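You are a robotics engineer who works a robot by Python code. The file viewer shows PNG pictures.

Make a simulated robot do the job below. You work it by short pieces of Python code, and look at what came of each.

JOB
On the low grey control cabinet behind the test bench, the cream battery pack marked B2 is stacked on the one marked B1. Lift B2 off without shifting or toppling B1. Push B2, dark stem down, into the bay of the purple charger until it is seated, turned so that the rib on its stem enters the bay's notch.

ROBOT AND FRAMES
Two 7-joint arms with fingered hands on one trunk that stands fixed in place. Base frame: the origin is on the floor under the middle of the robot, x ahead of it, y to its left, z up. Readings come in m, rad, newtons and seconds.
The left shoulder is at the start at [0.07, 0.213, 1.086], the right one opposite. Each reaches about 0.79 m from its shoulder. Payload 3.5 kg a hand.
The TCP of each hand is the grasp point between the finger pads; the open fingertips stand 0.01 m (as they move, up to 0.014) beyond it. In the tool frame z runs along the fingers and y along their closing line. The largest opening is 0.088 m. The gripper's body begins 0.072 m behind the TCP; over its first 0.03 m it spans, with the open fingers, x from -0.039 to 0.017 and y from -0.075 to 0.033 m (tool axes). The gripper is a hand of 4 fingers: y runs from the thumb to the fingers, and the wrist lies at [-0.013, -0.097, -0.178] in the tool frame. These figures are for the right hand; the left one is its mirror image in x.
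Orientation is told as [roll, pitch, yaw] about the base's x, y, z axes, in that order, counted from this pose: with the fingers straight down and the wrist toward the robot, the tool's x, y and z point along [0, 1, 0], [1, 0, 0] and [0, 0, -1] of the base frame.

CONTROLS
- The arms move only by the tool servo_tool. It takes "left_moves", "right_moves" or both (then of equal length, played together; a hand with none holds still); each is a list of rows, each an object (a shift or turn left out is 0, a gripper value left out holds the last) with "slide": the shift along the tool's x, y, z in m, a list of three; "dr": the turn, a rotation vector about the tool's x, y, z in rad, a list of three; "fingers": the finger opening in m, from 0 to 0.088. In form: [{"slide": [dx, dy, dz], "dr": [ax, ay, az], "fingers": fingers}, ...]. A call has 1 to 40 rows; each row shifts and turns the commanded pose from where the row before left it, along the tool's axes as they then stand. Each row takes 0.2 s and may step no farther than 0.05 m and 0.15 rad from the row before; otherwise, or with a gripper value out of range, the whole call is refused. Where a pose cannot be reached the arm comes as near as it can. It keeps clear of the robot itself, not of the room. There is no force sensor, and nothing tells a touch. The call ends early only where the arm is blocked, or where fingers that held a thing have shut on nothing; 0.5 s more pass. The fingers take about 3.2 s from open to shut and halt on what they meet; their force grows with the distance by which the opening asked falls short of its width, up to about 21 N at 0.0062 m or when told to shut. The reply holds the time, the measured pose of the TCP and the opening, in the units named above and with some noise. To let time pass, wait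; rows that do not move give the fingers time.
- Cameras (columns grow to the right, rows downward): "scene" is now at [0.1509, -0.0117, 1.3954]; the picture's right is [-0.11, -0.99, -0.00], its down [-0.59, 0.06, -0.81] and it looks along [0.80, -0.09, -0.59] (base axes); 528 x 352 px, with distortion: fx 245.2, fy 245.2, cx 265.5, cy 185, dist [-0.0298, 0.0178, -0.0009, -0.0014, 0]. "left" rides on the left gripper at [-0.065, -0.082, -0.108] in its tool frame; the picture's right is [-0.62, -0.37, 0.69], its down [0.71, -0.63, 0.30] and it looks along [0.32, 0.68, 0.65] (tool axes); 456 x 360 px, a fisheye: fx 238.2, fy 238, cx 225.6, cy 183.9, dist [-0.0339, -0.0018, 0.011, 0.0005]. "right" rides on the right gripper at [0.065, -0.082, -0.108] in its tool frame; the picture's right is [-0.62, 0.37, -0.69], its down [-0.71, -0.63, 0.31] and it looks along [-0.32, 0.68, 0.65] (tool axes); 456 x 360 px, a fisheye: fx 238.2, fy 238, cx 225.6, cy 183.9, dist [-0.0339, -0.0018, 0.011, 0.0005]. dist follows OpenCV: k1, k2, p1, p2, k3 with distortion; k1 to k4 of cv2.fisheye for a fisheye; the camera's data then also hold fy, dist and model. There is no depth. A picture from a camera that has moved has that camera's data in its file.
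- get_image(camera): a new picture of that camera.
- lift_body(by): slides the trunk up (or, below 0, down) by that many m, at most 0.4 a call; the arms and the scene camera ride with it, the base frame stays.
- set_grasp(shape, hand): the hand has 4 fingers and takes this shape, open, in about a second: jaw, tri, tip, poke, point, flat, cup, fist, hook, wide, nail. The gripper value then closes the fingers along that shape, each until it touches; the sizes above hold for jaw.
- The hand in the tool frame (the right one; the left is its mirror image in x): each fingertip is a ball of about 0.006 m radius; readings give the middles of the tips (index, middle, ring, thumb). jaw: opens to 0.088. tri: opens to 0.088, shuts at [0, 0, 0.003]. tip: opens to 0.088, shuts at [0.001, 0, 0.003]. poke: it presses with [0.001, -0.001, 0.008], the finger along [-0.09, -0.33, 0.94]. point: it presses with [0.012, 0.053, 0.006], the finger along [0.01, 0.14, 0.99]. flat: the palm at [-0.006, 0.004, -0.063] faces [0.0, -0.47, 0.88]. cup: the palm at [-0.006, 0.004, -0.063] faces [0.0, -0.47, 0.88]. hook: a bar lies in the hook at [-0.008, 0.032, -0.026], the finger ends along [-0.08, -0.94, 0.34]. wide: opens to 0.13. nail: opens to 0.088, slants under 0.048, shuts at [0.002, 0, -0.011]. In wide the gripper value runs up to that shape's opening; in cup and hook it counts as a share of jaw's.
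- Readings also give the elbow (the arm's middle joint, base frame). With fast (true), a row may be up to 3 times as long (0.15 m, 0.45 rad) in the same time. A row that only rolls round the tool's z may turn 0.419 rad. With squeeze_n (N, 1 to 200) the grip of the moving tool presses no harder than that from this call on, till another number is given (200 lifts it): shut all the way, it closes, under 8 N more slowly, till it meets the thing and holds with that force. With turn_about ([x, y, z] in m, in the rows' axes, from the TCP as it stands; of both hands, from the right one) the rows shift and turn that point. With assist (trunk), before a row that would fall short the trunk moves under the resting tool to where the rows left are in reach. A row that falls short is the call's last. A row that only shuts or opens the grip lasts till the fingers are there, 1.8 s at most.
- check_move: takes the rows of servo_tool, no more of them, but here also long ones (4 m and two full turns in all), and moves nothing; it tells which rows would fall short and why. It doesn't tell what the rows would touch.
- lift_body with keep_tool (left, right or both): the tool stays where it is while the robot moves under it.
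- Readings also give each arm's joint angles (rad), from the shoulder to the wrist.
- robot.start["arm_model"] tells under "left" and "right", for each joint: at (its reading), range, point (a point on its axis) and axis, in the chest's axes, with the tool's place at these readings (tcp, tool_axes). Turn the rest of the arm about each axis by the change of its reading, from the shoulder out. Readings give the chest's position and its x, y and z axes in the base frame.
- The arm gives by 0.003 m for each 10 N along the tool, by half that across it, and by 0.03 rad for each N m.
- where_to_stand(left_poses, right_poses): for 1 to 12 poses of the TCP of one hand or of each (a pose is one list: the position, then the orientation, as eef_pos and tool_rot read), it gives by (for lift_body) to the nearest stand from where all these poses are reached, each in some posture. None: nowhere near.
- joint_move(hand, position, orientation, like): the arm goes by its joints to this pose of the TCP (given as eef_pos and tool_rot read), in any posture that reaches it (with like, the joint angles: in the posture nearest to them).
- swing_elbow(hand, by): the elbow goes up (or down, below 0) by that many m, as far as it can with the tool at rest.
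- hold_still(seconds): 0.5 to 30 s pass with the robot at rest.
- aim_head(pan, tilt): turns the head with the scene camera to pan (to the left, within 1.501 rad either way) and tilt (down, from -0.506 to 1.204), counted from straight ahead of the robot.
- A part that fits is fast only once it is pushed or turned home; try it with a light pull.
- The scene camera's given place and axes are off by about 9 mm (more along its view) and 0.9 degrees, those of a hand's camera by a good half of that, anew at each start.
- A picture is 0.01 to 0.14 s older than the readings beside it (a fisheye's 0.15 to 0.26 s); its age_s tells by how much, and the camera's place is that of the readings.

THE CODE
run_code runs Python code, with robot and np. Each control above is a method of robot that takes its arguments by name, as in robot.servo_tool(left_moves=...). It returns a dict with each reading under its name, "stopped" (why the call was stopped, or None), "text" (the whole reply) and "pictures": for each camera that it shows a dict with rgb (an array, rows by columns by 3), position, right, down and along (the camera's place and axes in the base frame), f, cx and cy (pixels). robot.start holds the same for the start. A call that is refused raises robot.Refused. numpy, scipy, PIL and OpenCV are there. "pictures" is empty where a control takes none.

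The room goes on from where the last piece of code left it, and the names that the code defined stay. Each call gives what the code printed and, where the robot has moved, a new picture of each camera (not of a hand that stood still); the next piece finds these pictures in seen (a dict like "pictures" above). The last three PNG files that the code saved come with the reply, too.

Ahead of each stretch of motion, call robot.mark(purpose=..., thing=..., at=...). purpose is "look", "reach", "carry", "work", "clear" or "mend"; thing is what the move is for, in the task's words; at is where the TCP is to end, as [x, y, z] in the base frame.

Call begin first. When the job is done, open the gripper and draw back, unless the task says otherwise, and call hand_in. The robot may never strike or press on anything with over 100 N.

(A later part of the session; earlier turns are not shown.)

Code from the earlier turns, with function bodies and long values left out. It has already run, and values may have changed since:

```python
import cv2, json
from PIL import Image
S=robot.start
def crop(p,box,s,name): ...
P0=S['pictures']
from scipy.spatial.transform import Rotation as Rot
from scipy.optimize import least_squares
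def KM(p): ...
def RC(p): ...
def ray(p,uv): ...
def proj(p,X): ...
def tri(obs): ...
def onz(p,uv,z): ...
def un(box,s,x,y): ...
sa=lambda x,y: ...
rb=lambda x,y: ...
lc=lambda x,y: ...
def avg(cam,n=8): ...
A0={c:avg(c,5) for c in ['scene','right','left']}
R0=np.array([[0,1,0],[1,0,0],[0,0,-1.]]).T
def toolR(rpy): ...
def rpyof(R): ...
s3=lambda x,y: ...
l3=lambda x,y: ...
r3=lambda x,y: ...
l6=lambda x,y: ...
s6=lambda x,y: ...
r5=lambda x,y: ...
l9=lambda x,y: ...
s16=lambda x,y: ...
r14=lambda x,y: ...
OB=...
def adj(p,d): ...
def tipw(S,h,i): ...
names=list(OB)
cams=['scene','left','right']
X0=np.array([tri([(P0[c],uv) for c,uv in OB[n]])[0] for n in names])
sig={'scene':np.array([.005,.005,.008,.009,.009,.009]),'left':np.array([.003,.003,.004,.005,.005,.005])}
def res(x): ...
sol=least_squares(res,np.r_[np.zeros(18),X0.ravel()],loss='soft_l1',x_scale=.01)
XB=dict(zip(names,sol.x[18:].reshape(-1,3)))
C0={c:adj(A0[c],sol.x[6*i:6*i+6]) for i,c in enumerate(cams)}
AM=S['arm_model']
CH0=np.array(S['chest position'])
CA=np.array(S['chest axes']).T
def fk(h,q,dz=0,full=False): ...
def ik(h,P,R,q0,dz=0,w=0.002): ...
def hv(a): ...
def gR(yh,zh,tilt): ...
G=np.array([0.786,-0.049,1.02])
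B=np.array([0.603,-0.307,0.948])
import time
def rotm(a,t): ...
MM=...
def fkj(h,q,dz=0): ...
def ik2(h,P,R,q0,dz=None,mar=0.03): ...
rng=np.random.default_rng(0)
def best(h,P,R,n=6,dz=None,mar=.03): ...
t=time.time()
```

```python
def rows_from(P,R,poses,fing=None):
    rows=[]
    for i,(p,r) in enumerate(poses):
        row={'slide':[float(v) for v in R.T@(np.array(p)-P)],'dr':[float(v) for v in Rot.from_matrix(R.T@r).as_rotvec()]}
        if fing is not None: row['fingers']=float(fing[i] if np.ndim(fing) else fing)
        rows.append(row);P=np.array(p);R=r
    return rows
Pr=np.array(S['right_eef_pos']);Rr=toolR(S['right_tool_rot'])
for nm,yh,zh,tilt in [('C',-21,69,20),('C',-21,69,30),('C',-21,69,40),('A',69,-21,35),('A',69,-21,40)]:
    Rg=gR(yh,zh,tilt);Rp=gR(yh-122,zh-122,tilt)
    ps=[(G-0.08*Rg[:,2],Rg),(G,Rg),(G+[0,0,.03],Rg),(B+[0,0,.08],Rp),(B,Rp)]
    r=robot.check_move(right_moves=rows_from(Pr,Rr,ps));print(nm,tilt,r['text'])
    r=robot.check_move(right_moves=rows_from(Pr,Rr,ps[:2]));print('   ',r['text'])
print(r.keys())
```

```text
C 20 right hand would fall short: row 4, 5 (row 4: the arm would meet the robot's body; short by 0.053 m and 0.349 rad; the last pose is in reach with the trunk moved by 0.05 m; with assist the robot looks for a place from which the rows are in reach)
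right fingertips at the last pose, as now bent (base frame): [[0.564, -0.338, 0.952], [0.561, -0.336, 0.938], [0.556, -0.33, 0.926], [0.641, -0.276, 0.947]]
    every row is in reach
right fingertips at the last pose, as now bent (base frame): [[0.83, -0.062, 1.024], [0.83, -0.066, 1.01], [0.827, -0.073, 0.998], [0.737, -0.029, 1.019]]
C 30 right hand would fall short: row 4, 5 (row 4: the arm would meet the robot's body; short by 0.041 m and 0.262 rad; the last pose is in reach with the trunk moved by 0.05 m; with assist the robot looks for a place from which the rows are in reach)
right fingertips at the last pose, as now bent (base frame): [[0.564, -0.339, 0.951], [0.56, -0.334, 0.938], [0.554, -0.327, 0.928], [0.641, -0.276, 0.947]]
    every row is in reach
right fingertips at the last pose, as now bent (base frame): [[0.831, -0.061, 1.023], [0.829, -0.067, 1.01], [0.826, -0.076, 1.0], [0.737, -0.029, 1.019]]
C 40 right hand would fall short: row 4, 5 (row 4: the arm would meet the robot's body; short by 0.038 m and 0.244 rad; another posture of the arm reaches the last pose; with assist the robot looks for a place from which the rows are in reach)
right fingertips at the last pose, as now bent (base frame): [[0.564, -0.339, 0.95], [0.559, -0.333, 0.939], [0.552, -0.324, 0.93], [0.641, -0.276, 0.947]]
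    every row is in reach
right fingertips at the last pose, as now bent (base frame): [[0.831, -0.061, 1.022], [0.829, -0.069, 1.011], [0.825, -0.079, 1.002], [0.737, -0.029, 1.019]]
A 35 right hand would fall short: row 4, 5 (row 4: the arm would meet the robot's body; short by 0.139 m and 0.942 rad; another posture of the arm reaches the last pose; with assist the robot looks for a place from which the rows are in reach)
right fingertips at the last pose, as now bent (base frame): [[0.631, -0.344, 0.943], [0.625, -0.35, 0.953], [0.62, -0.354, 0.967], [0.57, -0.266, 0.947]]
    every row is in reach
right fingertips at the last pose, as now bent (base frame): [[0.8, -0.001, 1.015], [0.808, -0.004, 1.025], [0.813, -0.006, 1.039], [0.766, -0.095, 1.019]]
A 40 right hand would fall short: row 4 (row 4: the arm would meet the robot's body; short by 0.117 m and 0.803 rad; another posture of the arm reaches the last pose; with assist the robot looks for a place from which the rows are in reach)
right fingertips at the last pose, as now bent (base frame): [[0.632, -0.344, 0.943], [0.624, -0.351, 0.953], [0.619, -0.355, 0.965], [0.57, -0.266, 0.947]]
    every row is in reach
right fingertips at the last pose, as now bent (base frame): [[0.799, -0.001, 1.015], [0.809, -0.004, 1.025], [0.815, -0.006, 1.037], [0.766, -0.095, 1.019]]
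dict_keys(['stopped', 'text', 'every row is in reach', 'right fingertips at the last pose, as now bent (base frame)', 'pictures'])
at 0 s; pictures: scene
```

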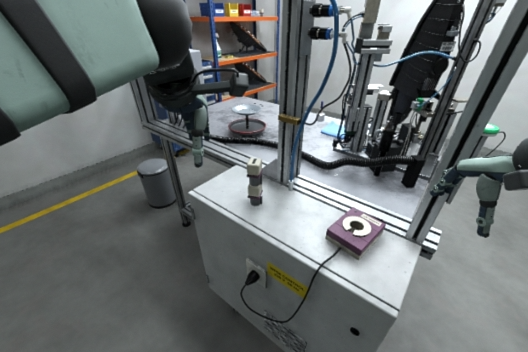

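```python
import re
def chk(ps,P=None,R=None):
    r=robot.check_move(right_moves=rows_from(Pr if P is None else P,Rr if R is None else R,ps));t=r['text'].split('\n')[0]
    return t
def short(t):
    if 'every row' in t: return 'OK'
    m=re.search(r'row ([\d, ]+) \(row \d+: ([^;]*); short by ([\d.]+) m and ([\d.]+)',t)
    return f"{m[1].replace(' ','')}:{m[2][-10:]}:{m[3]}" if m else t
t=time.time()
for tilt in [20,30,40,45,50]:
  for phi in [0,8]:
    o=[]
    for dz in [-.15,-.08,0,.05,.1,.15]:
        Rg=gR(-21+phi,69+phi,tilt);Rp=gR(-21-122+phi,69-122+phi,tilt);Rm=gR(-21-50+phi,69-50+phi,tilt);D=np.array([0,0,-dz])
        ps=[(G-0.08*Rg[:,2]+D,Rg),(G+D,Rg),(G+[0,0,.03]+D,Rg),(np.array([.66,-.18,1.05])+D,Rm),(B+[0,0,.06]+D,Rp),(B+D-[0,0,.01],Rp)]
        o.append(short(chk(ps)))
    print(tilt,phi,o)
print(time.time()-t)
```

```text
20 0 ["5,6:bot's body:0.072", "5,6:bot's body:0.045", "5,6:bot's body:0.04", "5,6:bot's body:0.031", '5,6: shoulder):0.023', '5,6: shoulder):0.022']
20 8 ['2,3,5,6: stretched:0.01', "5,6:bot's body:0.018", "5:bot's body:0.006", 'OK', '5,6: shoulder):0.05', '2,3,5,6: stretched:0.038']
30 0 ['3,5,6: stretched:0.018', "5,6:bot's body:0.039", "5,6:bot's body:0.024", "5,6:bot's body:0.014", '5: shoulder):0.007', 'OK']
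30 8 ['1,2,3,5,6: stretched:0.019', '3,5,6: stretched:0.011', 'OK', 'OK', 'OK', '2: stretched:0.021']
40 0 ['1,2,3,5,6: stretched:0.011', "5,6:bot's body:0.04", "5,6:bot's body:0.025", 'OK', 'OK', 'OK']
40 8 ['1,2,3,5,6: stretched:0.047', '1,2,3,5: stretched:0.008', 'OK', 'OK', 'OK', '2: stretched:0.018']
45 0 ['1,2,3,5,6: stretched:0.032', '3,5,6: stretched:0.031', "5:bot's body:0.023", 'OK', 'OK', 'OK']
45 8 ['1,2,3,4,5,6: stretched:0.06', '1,2,3,5: stretched:0.021', '3: stretched:0.02', 'OK', 'OK', '2,3: stretched:0.021']
50 0 ['1,2,3,4,5,6: stretched:0.049', '1,2,3,5,6: stretched:0.007', "4:bot's body:0.101", 'OK', 'OK', 'OK']
50 8 ['1,2,3,4,5,6: stretched:0.071', '1,2,3,5: stretched:0.034', '2,3: stretched:0.04', '2,3: stretched:0.008', '2,3: stretched:0.011', '2,3: stretched:0.027']
13.484179496765137
at 0 s; pictures: scene
```

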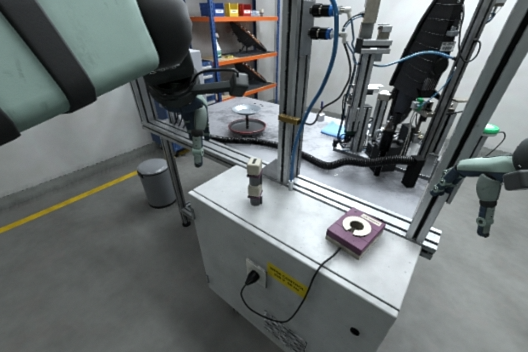

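```python
for tilt in [38,42,46,50]:
  for dz in [.08,.11,.14]:
    o=[]
    for turn,gx in [(122,.01),(122,.02),(127,0),(132,0),(138,0)]:
        Rg=gR(-21,69,tilt);Rp=gR(-21-turn,69-turn,tilt);Rm=gR(-21-50,69-50,tilt);D=np.array([0,0,-dz]);G2=G+[gx,0,0]
        ps=[(G2-0.08*Rg[:,2]+D,Rg),(G2+D,Rg),(G2+[0,0,.03]+D,Rg),(np.array([.66,-.18,1.05])+D,Rm),(B+[0,0,.06]+D,Rp),(B+D-[0,0,.01],Rp)]
        o.append(short(chk(ps)))
    print(tilt,dz,o)
def T0(*obs): return tri([(C0[c],uv) for c,uv in obs])
print('brass R',T0(s3(890,365),l3(848,18),r3(733,30)))
print('brass L',T0(s3(838,352),l3(757,60)))
for nm,o in [('post front right',s6(410,262)),('post front left',s6(350,240)),('post back right',s6(470,215)),('bracket tip',s6(250,190)),('rpost FL',s3(1220,712)),('rpost FR',s3(1265,733))]:
    print(nm,onz(C0['scene'],o[1],.8775))
# hose: scene points vs polyline in right picture
pl=np.array([r3(*v)[1] for v in [(550,192),(590,155),(640,112),(700,68),(760,38),(820,14),(870,2)]])
pl=np.concatenate([np.linspace(pl[i],pl[i+1],30) for i in range(len(pl)-1)])
for v in [(874,530),(880,460),(900,385),(935,315),(970,255),(998,185),(1008,100)]:
    c=[tri([(C0['scene'],s3(*v)[1]),(C0['right'],u)]) for u in pl];b=min(c,key=lambda a:a[1][0]);print(v,b)
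```

```text
38 0.08 ['OK', '2: stretched:0.008', 'OK', '5,6: shoulder):0.029', '5,6: shoulder):0.043']
38 0.11 ['OK', '2,3: stretched:0.011', 'OK', 'OK', '5,6: shoulder):0.038']
38 0.14 ['2: stretched:0.005', '2,3: stretched:0.021', 'OK', 'OK', '6: shoulder):0.035']
42 0.08 ['OK', '2,3: stretched:0.011', 'OK', 'OK', '5,6: shoulder):0.043']
42 0.11 ['OK', '2,3: stretched:0.019', 'OK', 'OK', 'OK']
42 0.14 ['2: stretched:0.006', '2,3: stretched:0.028', 'OK', 'OK', '6: shoulder):0.033']
46 0.08 ['OK', '2,3: stretched:0.021', 'OK', 'OK', 'OK']
46 0.11 ['OK', '2,3: stretched:0.027', 'OK', 'OK', 'OK']
46 0.14 ['2: stretched:0.01', '2,3: stretched:0.031', 'OK', 'OK', '6: shoulder):0.032']
50 0.08 ['2: stretched:0.007', '2,3: stretched:0.037', 'OK', 'OK', 'OK']
50 0.11 ['2,3: stretched:0.01', '2,3: stretched:0.037', 'OK', 'OK', 'OK']
50 0.14 ['2,3: stretched:0.018', '2,3: stretched:0.041', 'OK', 'OK', '6: shoulder):0.03']
brass R (array([ 0.839, -0.181,  1.126]), [0.0016, 0.0008, 0.0009])
brass L (array([ 0.897, -0.139,  1.122]), [0.0005, 0.0005])
post front right [ 0.883 -0.176  0.877]
post front left [ 0.911 -0.144  0.877]
post back right [ 0.93  -0.224  0.877]
bracket tip [ 0.977 -0.088  0.877]
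rpost FL [ 0.584 -0.456  0.877]
rpost FR [ 0.556 -0.482  0.877]
(874, 530) (array([ 0.85 , -0.178,  0.928]), [0.0004, 0.0004])
(880, 460) (array([ 0.853, -0.18 ,  1.016]), [0.0002, 0.0002])
(900, 385) (array([ 0.838, -0.192,  1.107]), [0.0004, 0.0004])
(935, 315) (array([ 0.813, -0.213,  1.183]), [0.0003, 0.0003])
(970, 255) (array([ 0.8  , -0.231,  1.226]), [0.0116, 0.0116])
(998, 185) (array([ 0.779, -0.237,  1.255]), [0.0395, 0.0395])
(1008, 100) (array([ 0.752, -0.234,  1.286]), [0.0677, 0.0677])
at 0 s; pictures: scene
```

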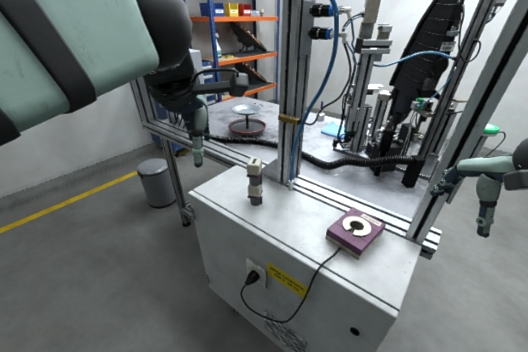

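```python
robot.mark(purpose='reach',thing='battery pack B2',at=[0.786,-0.049,1.02])
r=robot.lift_body(by=0.10);print(r['text'])
r=robot.set_grasp(shape='tri',hand='right');print(r['text']);S1=r
A1={c:avg(c,5) for c in ['scene','right','left']}
print(A1['right']['r'])
crop(A1['right'],(0,0,456,360),3,'a.png')
```

```text
time: 1.8
left_eef_pos: [0.5605, 0.0585, 1.2931]
left_tool_rot: [0.002, 0.002, -0.001]
left_gripper_width: 0.0877
left_shape: jaw
left_fingertips: [[-0.0043, 0.0491, 0.0021], [0.0086, 0.0497, 0.0035], [0.0225, 0.0498, 0.0004], [-0.0009, -0.0499, 0.0003]]
left_joint angles: [2.74, -0.049, 0.653, 1.19, 0.826, -0.81, -0.267]
left_elbow: [0.205, 0.1795, 1.4472]
right_eef_pos: [0.4253, -0.3549, 1.2267]
right_tool_rot: [0.002, 0.004, -0.001]
right_gripper_width: 0.0874
right_shape: jaw
right_fingertips: [[0.0056, 0.0492, 0.0016], [-0.0091, 0.0499, 0.0038], [-0.023, 0.0505, 0.0004], [0.0, -0.0493, 0.001]]
right_joint angles: [2.964, -0.199, -0.963, 1.936, -0.913, -0.538, -0.117]
right_elbow: [0.138, -0.1788, 1.4738]
trunk travel left (down, up): [-0.749, 0.091]
chest position: [0.0038, -0.0004, 1.1848]
chest axes: [[1.0, 0.0, -0.0029], [0.0, 1.0, 0.0007], [0.0029, -0.0007, 1.0]]
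head pan, tilt: [-0.11, 0.627]
time: 2.7
left_eef_pos: [0.56, 0.0572, 1.2926]
left_tool_rot: [0.002, 0.001, 0.001]
left_gripper_width: 0.0877
left_shape: jaw
left_fingertips: [[-0.0043, 0.0491, 0.0021], [0.0086, 0.0497, 0.0035], [0.0225, 0.0498, 0.0004], [-0.0009, -0.0499, 0.0003]]
left_joint angles: [2.74, -0.049, 0.651, 1.187, 0.827, -0.813, -0.267]
left_elbow: [0.205, 0.1795, 1.4472]
right_eef_pos: [0.4245, -0.3554, 1.2287]
right_tool_rot: [0.002, 0.002, -0.001]
right_gripper_width: 0.0863
right_shape: tri
right_fingertips: [[0.0068, 0.0486, 0.0021], [-0.0074, 0.0498, 0.0024], [-0.0214, -0.006, -0.0418], [0.0, -0.0493, 0.001]]
right_joint angles: [2.965, -0.199, -0.963, 1.934, -0.913, -0.539, -0.115]
right_elbow: [0.1384, -0.1767, 1.4717]
trunk travel left (down, up): [-0.749, 0.091]
chest position: [0.0033, -0.0005, 1.1848]
chest axes: [[1.0, 0.0, -0.0025], [0.0, 1.0, 0.0007], [0.0025, -0.0007, 1.0]]
head pan, tilt: [-0.11, 0.627]
{'stopped': None, 'text': 'taken', 'taken': ''}
at 3 s; pictures: scene, right, left, a.png
```

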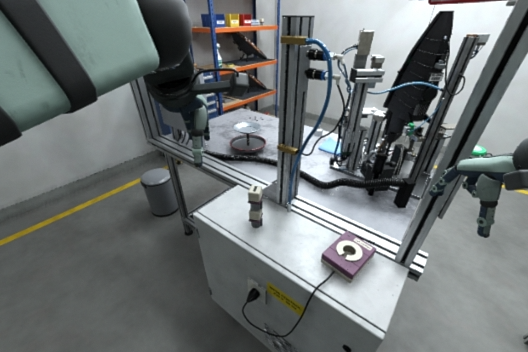

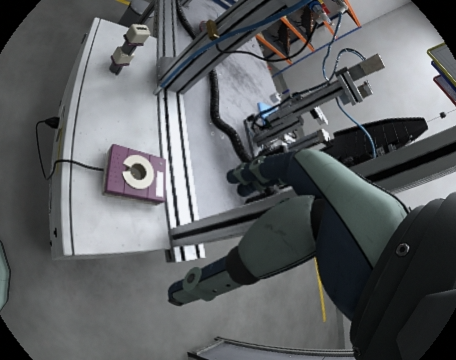

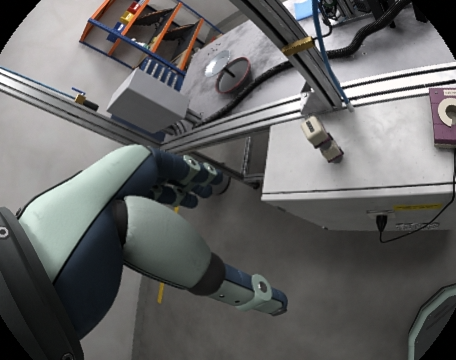

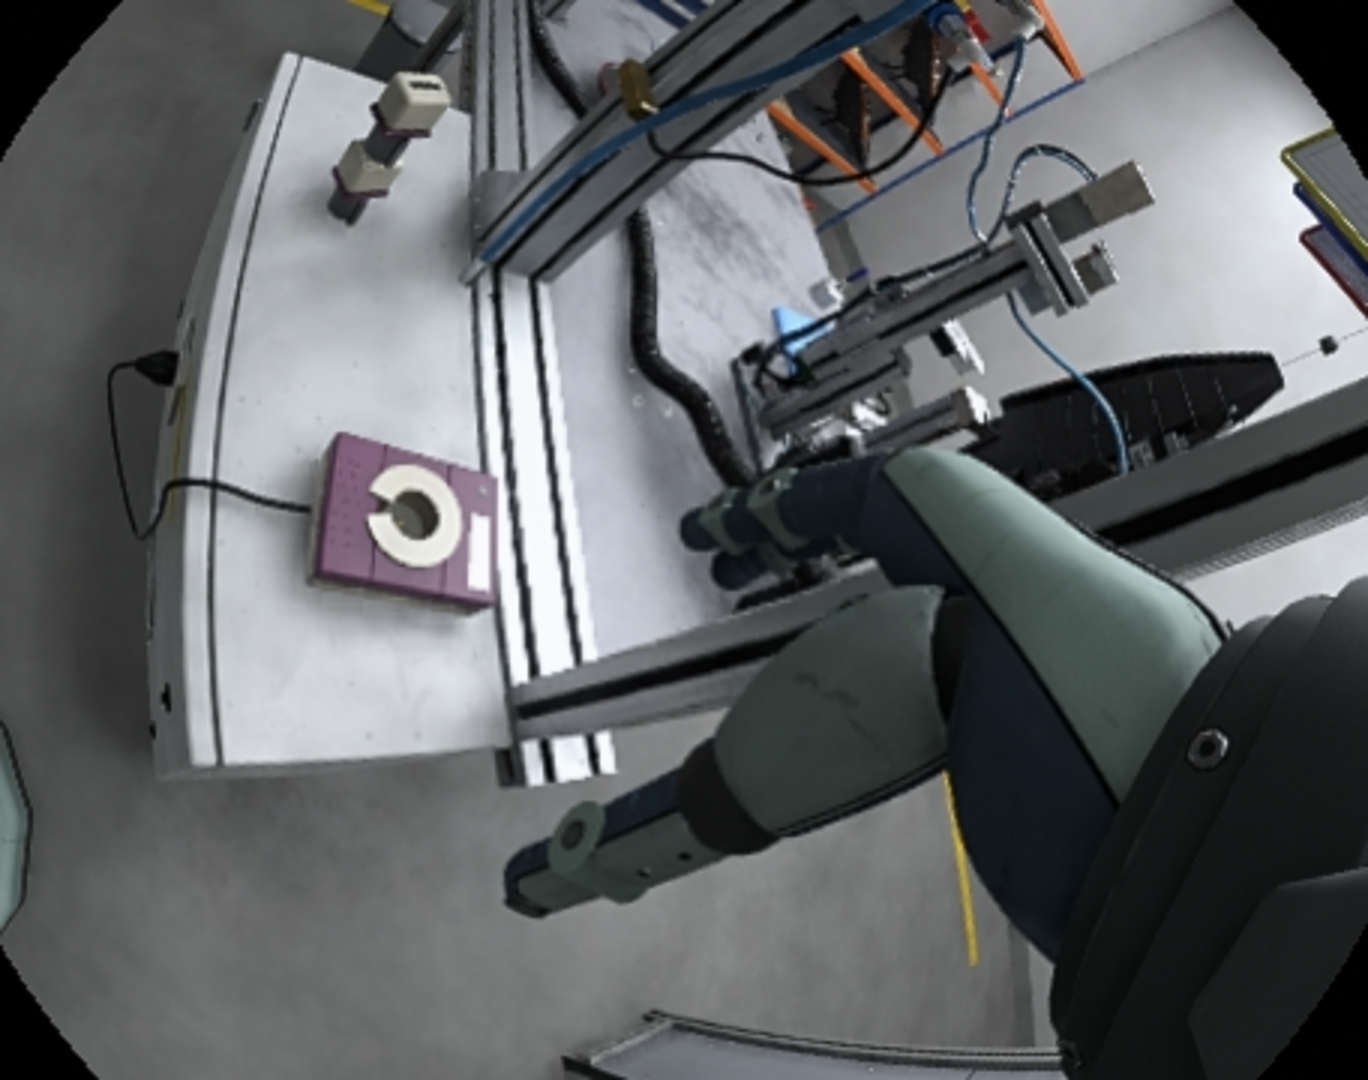

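```python
np.set_printoptions(precision=4,suppress=True,linewidth=200)
for s,a in [(S,A0),(S1,A1)]:
    for h in ['right','left']:
        R=toolR(s[h+'_tool_rot']);print(h,R.T@(a[h]['position']-np.array(s[h+'_eef_pos'])),(R.T@RC(a[h])).T.ravel())
print(seen['right']['position'],A1['right']['position'])
from scipy.spatial.transform import Slerp
def slerp(Ra,Rb,t): return Ra@Rot.from_rotvec(t*Rot.from_matrix(Ra.T@Rb).as_rotvec()).as_matrix()
Pr=np.array(S1['right_eef_pos']);Rr=toolR(S1['right_tool_rot'])
Rg=gR(-21,69,42);PRE=G-0.07*Rg[:,2]
Tc=Rr.T@(A1['right']['position']-Pr);Rc=Rr.T@RC(A1['right'])
def camat(P,R):
    q=dict(A1['right']);q['position']=P+R@Tc;q['right'],q['down'],q['along']=(R@Rc).T;return q
for t in [.3,.4,.5,.6,.8,1]:
    P=Pr+(PRE-Pr)*t;R=slerp(Rr,Rg,t);print(t,P,proj(camat(P,R),[XB['bay'],XB['top'],XB['rib1']]).round().ravel())
print(proj(camat(G,Rg),[XB['bay'],XB['top'],XB['rib1'],XB['rib1']+[0,0,.079]]).round().ravel())
Rp=gR(-143,-53,42);Rm=gR(-71,19,42)
print(proj(camat(B+[0,0,.05],Rp),[XB['bay'],XB['ringL'],XB['ringR']]).round().ravel())
print(chk([(PRE,Rg),(G,Rg),(G+[0,0,.03],Rg),(np.array([.66,-.18,1.05]),Rm),(B+[0,0,.06],Rp),(B-[0,0,.01],Rp)]))
```

```text
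right [ 0.066  -0.0842 -0.1067] [-0.619   0.3676 -0.6941 -0.7147 -0.63    0.3038 -0.3256  0.6841  0.6527]
left [-0.0671 -0.0814 -0.1087] [-0.6193 -0.3688  0.6932  0.7152 -0.6293  0.3041  0.324   0.6841  0.6535]
right [ 0.0651 -0.0821 -0.1085] [-0.6199  0.3706 -0.6916 -0.7155 -0.6287  0.3045 -0.322   0.6837  0.6549]
left [-0.0662 -0.0812 -0.11  ] [-0.6205 -0.3696  0.6917  0.715  -0.629   0.3053  0.3222  0.684   0.6545]
[ 0.3427 -0.2904  1.3375] [ 0.3427 -0.2904  1.3375]
0.3 [ 0.5274 -0.278   1.1801] [170. 254. 120.  76. 109. 136.]
0.4 [ 0.5616 -0.2523  1.164 ] [189. 282. 117.  95. 112. 159.]
0.5 [ 0.5959 -0.2265  1.1478] [213. 309. 116. 114. 117. 182.]
0.6 [ 0.6302 -0.2007  1.1316] [243. 334. 118. 135. 126. 206.]
0.8 [ 0.6988 -0.1491  1.0992] [315. 375. 130. 180. 155. 254.]
1 [ 0.7674 -0.0976  1.0668] [404. 401. 160. 232. 200. 303.]
[465. 399. 218. 214. 239. 307. 243. 279.]
[220. 278. 254. 300. 261. 281.]
every row is in reach
at 3 s; pictures: scene
```

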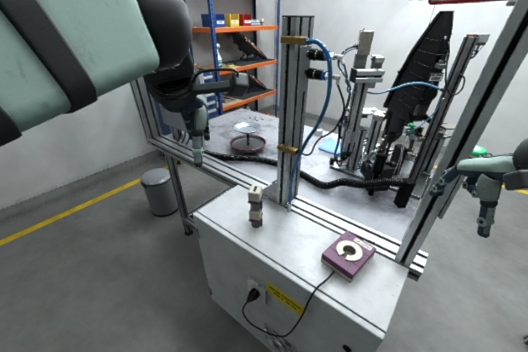

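```python
Tc=np.array([0.065,-0.082,-0.108])
_m=np.array([[-0.6197,0.3692,-0.6926],[-0.7151,-0.6293,0.3044],[-0.3234,0.6840,0.6539]]).T
u,_,v=np.linalg.svd(_m);Rc=u@v
def pose_of(p):
    R=RC(p)@Rc.T;return np.array(p['position'])-R@Tc,R
def now(): return pose_of(robot.get_image(camera='right')['pictures']['right'])
def ease(n):
    t=np.arange(1,n+1)/n;return .5*t+.5*(3*t**2-2*t**3)
def bez(pts,t):
    pts=[np.array(p,float) for p in pts]
    while len(pts)>1: pts=[a+(b-a)*t for a,b in zip(pts,pts[1:])]
    return pts[0]
def plan(P1,R1,n,via=(),fing=None,start=None):
    P,R=now() if start is None else start
    ps=[(bez([P,*via,P1],t),slerp(R,R1,t)) for t in ease(n)]
    return rows_from(P,R,ps,fing)
def show(r):
    print('stopped',r['stopped']);print('\n'.join(l for l in r['text'].split('\n') if not l.startswith(('left','chest ax','head'))))
    P,R=now();print('cam-derived',P,rpyof(R))
P,R=now()
M1=P+(PRE-P)*.55;RM1=slerp(R,Rg,.6)
rows=plan(M1,RM1,9);print(robot.check_move(right_moves=rows)['text'])
robot.mark(purpose='reach',thing='battery pack B2',at=[0.786,-0.049,1.02])
r=robot.servo_tool(right_moves=rows);show(r);S2=r;print(M1,rpyof(RM1))
A2={c:avg(c,5) for c in ['scene','right','left']}
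crop(A2['right'],(0,0,456,360),3,'a.png')
```

```text
every row is in reach
right fingertips at the last pose, as now bent (base frame): [[0.662, -0.217, 1.144], [0.66, -0.229, 1.136], [0.597, -0.249, 1.167], [0.564, -0.202, 1.137]]
stopped None
time: 5.0
right_eef_pos: [0.6131, -0.2143, 1.1395]
right_tool_rot: [0.509, -0.039, -0.219]
right_gripper_width: 0.0863
right_shape: tri
right_fingertips: [[0.0068, 0.0486, 0.0021], [-0.0074, 0.0498, 0.0024], [-0.0209, -0.0057, -0.0463], [0.0, -0.0493, 0.001]]
right_joint angles: [2.546, -0.099, -0.517, 1.625, -0.775, -0.103, 0.588]
right_elbow: [0.2557, -0.1951, 1.416]
right joints allow a turn about the tool's z of: [2.094, -1.222]
trunk travel left (down, up): [-0.749, 0.091]
chest position: [0.0042, -0.0004, 1.1857]
cam-derived [ 0.6116 -0.2162  1.1403] [ 0.5064 -0.0364 -0.221 ]
[ 0.613  -0.2134  1.1398] [ 0.5042 -0.0362 -0.2206]
at 5 s; pictures: scene, right, a.png
```

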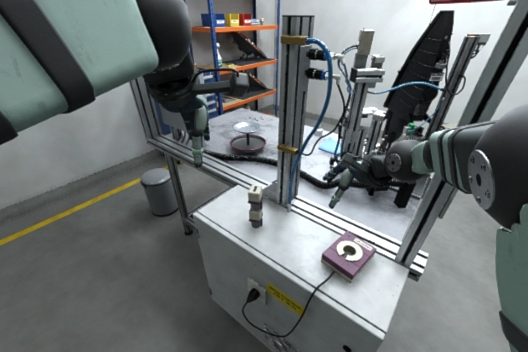

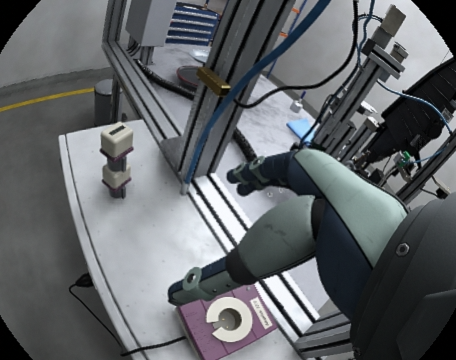

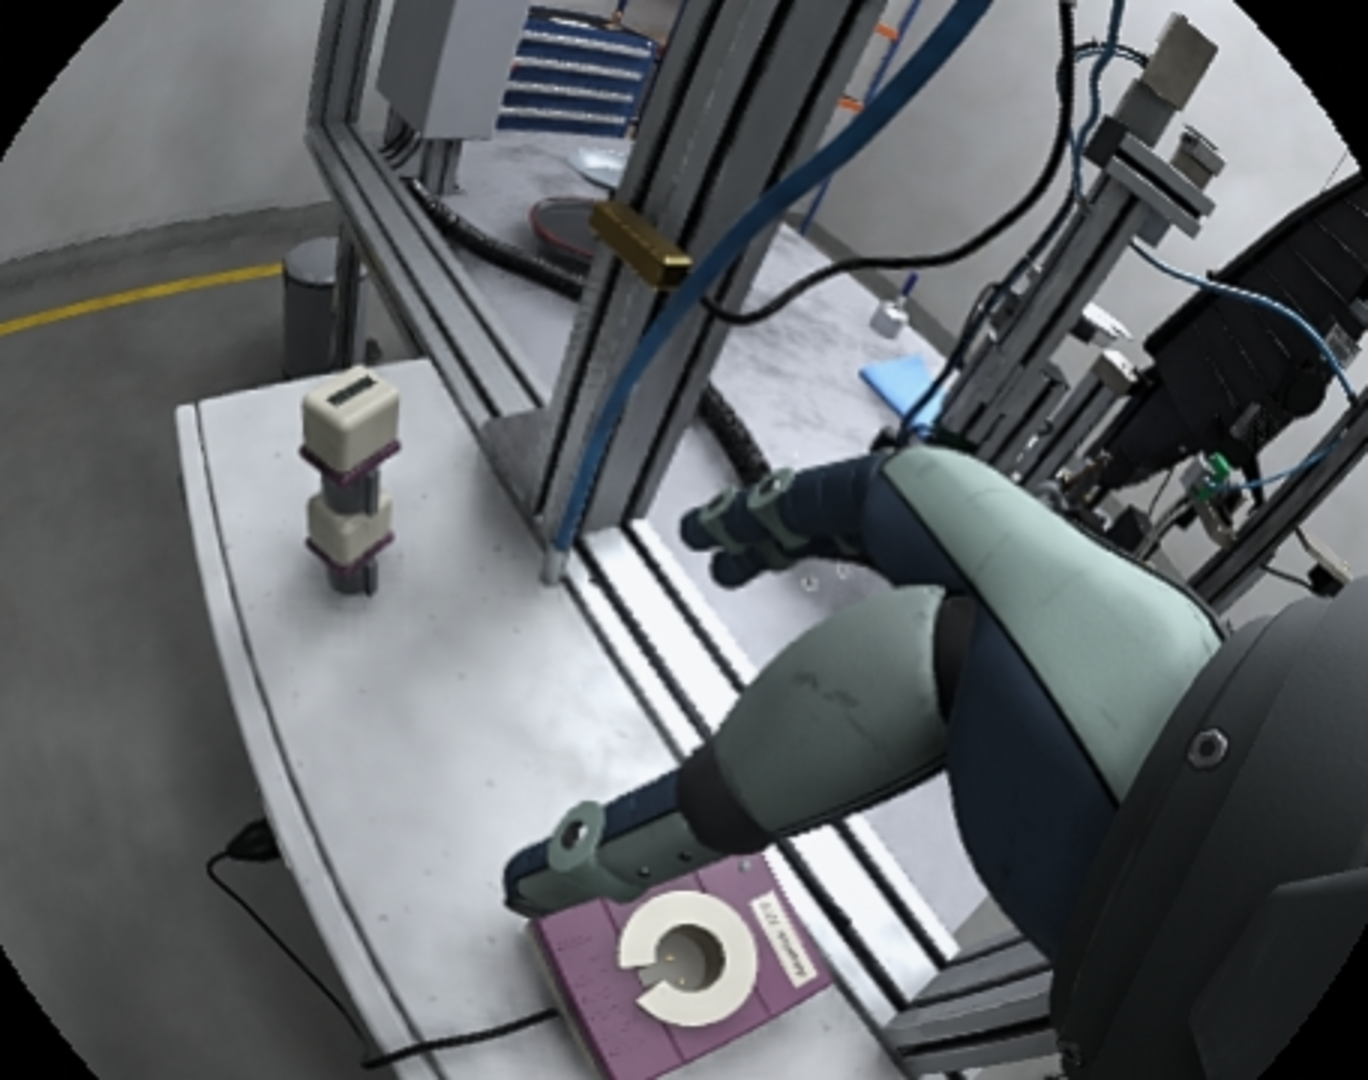

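```python
for a in (A1,A2): print(a['left']['position'],a['left']['along'],a['scene']['position'],a['scene']['along'])
print(A2['right']['position'],seen['right']['position'],now())
crop(A2['right'],(90,112,150,208),11,'a.png')
crop(A2['right'],(170,275,290,360),10,'b.png')
crop(A2['scene'],(312,222,384,286),14,'c.png')
```

```text
[ 0.479  -0.0093  1.4025] [ 0.683   0.3242 -0.6545] [ 0.151  -0.0118  1.4951] [ 0.8035 -0.088  -0.5887]
[ 0.4791 -0.0093  1.4025] [ 0.683   0.3242 -0.6546] [ 0.1527 -0.0118  1.4952] [ 0.8029 -0.088  -0.5896]
[ 0.5282 -0.1929  1.2632] [ 0.5282 -0.1929  1.2632] (array([ 0.6116, -0.2162,  1.1403]), array([[ 0.1745,  0.975 ,  0.1373],
       [ 0.8571, -0.2191,  0.4663],
       [ 0.4847,  0.0363, -0.8739]]))
at 5 s; pictures: a.png, b.png, c.png
```

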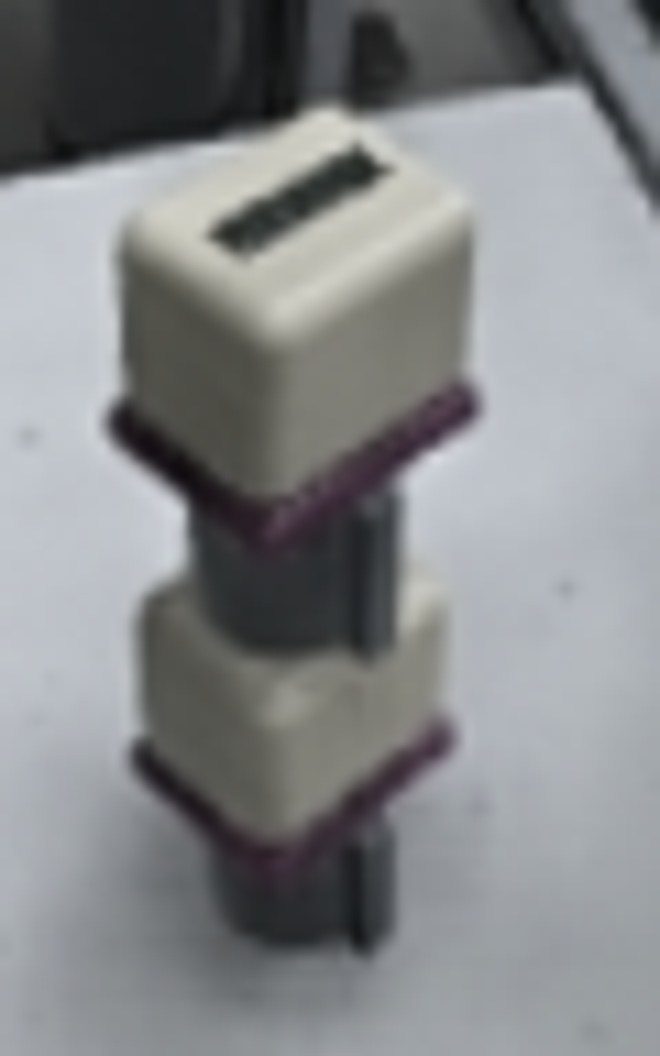

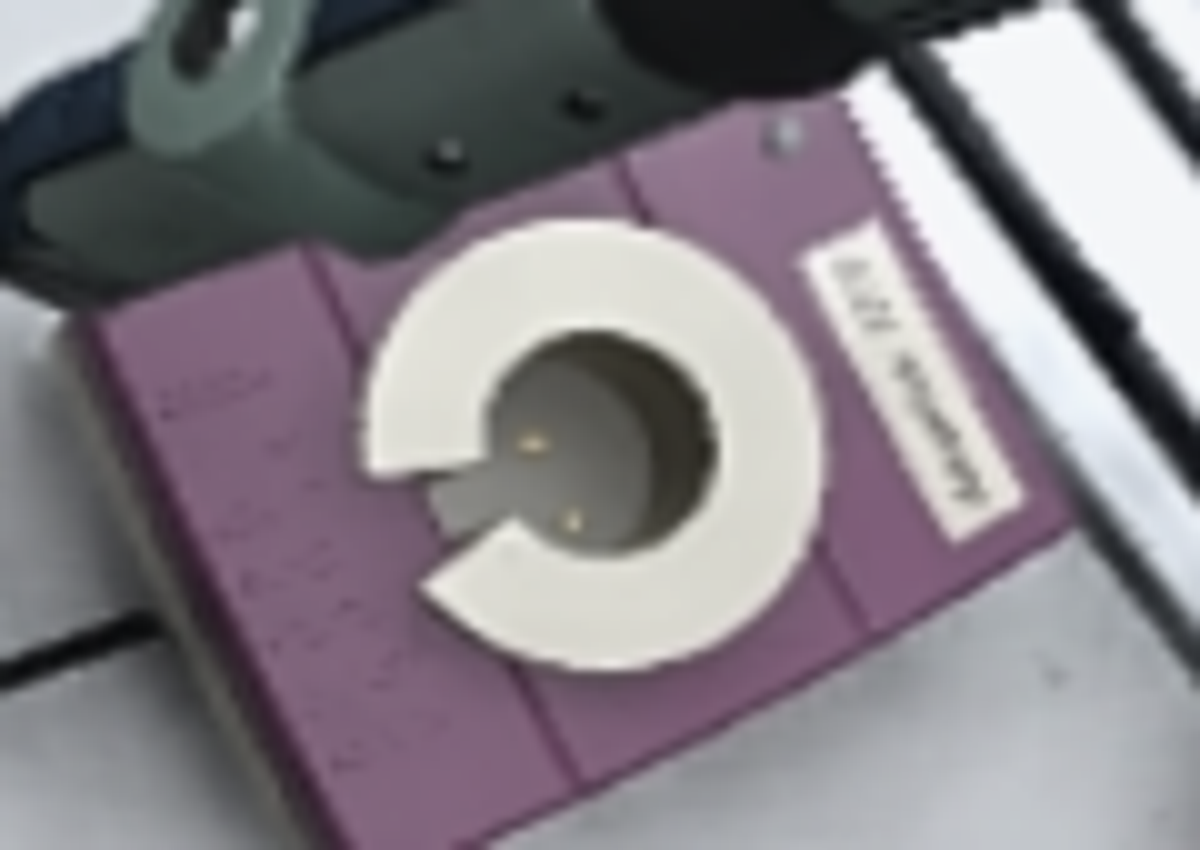

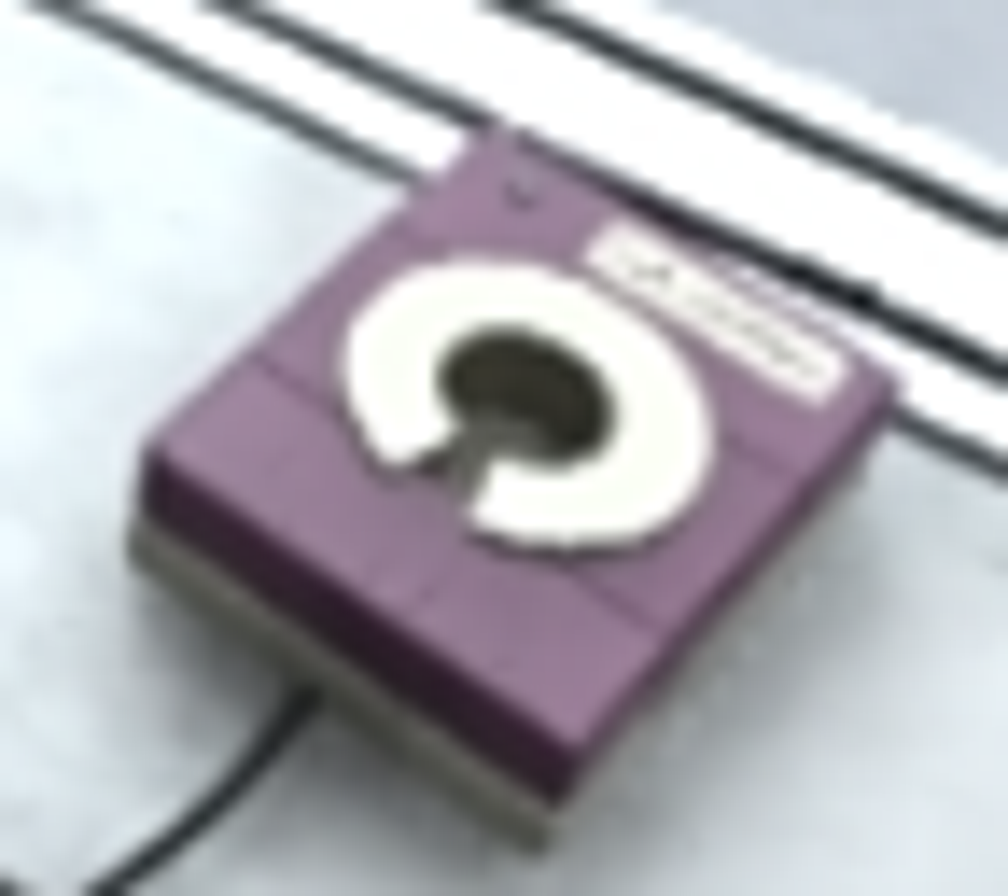

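```python
dR=sol.x[12:18]
print(proj(adj(A2['right'],dR),[XB['top'],XB['bay']]),un((90,112),11,302,198),un((170,275),10,600,442))
M2=G+Rg@np.array([0.005,-0.035,-0.07])
rows=plan(M2,Rg,8);c=robot.check_move(right_moves=rows)['text'];print(c)
assert 'every row' in c
r=robot.servo_tool(right_moves=rows);show(r);S3=r;print(M2,rpyof(Rg))
A3={c:avg(c,5) for c in ['scene','right','left']}
crop(A3['right'],(0,0,456,360),3,'a.png')
```

```text
[[116.7074 131.2045]
 [232.3211 319.6633]] (117.0, 129.54545454545456) (229.55, 318.75)
every row is in reach
right fingertips at the last pose, as now bent (base frame): [[0.785, -0.091, 1.074], [0.783, -0.1, 1.063], [0.714, -0.122, 1.086], [0.69, -0.061, 1.069]]
stopped None
time: 7.1
right_eef_pos: [0.7394, -0.0787, 1.0689]
right_tool_rot: [0.836, 0.0, -0.364]
right_gripper_width: 0.0863
right_shape: tri
right_fingertips: [[0.0068, 0.0486, 0.0021], [-0.0074, 0.0498, 0.0024], [-0.0209, -0.0057, -0.0463], [0.0, -0.0493, 0.001]]
right_joint angles: [2.115, -0.124, -0.182, 1.117, -0.454, 0.037, 1.033]
right_elbow: [0.3358, -0.181, 1.313]
right joints allow a turn about the tool's z of: [1.047, -0.873]
trunk travel left (down, up): [-0.749, 0.091]
chest position: [0.0055, -0.0002, 1.1859]
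cam-derived [ 0.738  -0.0801  1.0697] [ 0.8362  0.0013 -0.3662]
[ 0.7359 -0.0819  1.0706] [ 0.8378  0.     -0.3665]
at 7 s; pictures: scene, right, a.png
```

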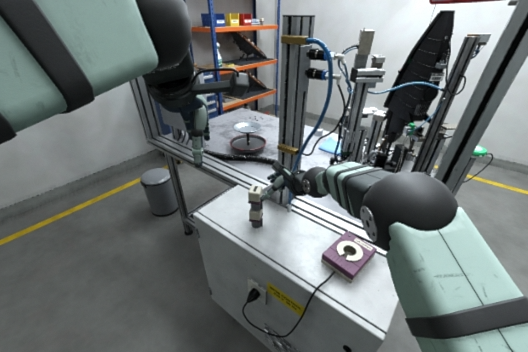

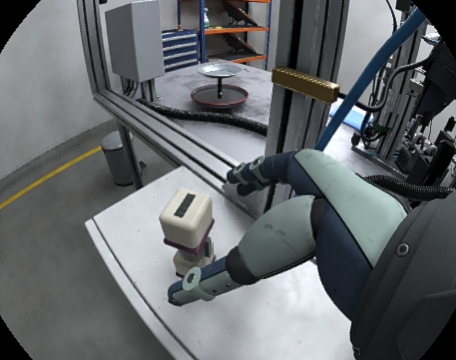

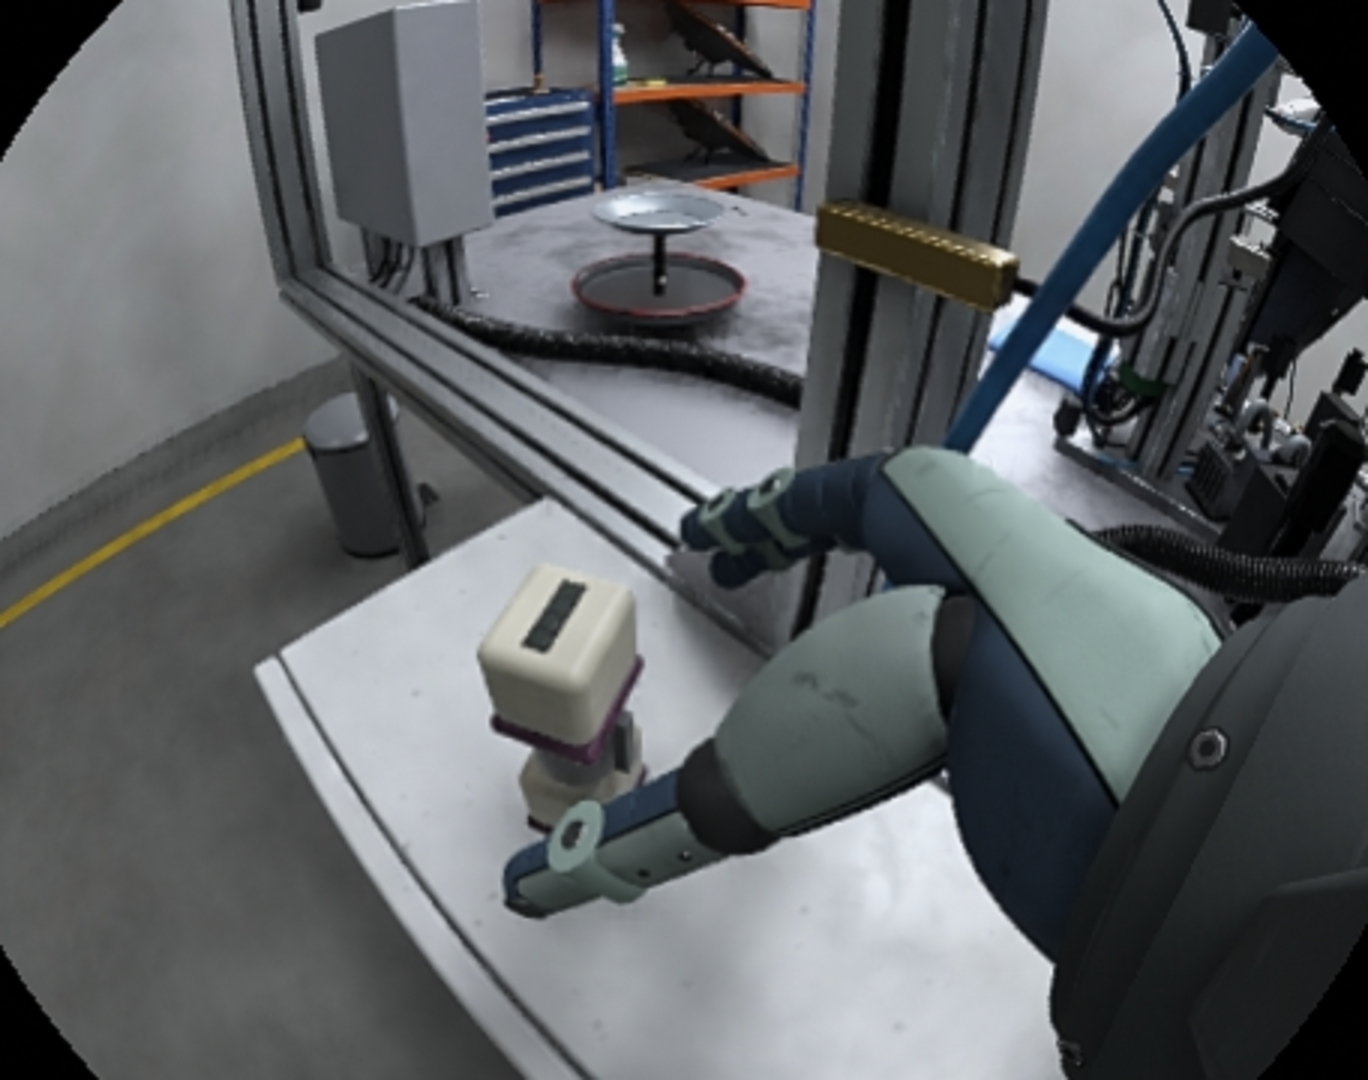

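```python
Tc=np.array([0.0648,-0.0824,-0.1084])
D={c:sol.x[6*i:6*i+6].copy() for i,c in enumerate(cams)}
V={'r0':('right',A0['right']),'r1':('right',A1['right']),'r2':('right',A2['right']),'r3':('right',A3['right']),'l0':('left',A0['left']),'l1':('left',A1['left']),'s0':('scene',A0['scene']),'s1':('scene',A1['scene'])}
def cam(v): return adj(V[v][1],D[V[v][0]])
def ortho(p,X,half,n=120):
    g=np.linspace(half,-half,n);xx,yy=np.meshgrid(g,g,indexing='ij')
    uv=proj(p,np.c_[xx.ravel(),yy.ravel(),0*xx.ravel()]+X).reshape(n,n,2).astype(np.float32)
    return cv2.remap(p['rgb'],uv[...,0],uv[...,1],cv2.INTER_CUBIC)
F={'top':(XB['top'],.025),'bay':(XB['bay'],.05),'lab':(np.array([.6265,-.3605,.9155]),.04),'cabFL':(XB['cabLL'],.04),'cabBL':(XB['cabBL'],.04),'cabFR':(XB['cabLR'],.04),'chFL':(XB['chFL'],.02)}
F['sp1']=(onz(cam('r2'),un((0,0),3,516,632),.8775),.02)
F['sp2']=(onz(cam('r2'),un((0,0),3,384,916),.8775),.02)
F['sp3']=(onz(cam('r2'),un((0,0),3,424,496),.8775),.02)
F['sp4']=(onz(cam('r3'),un((0,0),3,416,693),.8775),.02)
im=np.vstack([np.hstack([ortho(cam(v),X,h) for v in V]) for X,h in F.values()])
Image.fromarray(im).save('a.png')
crop(A3['right'],(150,180,225,285),11,'b.png')
```

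```text
at 7 s; pictures: a.png, b.png
```

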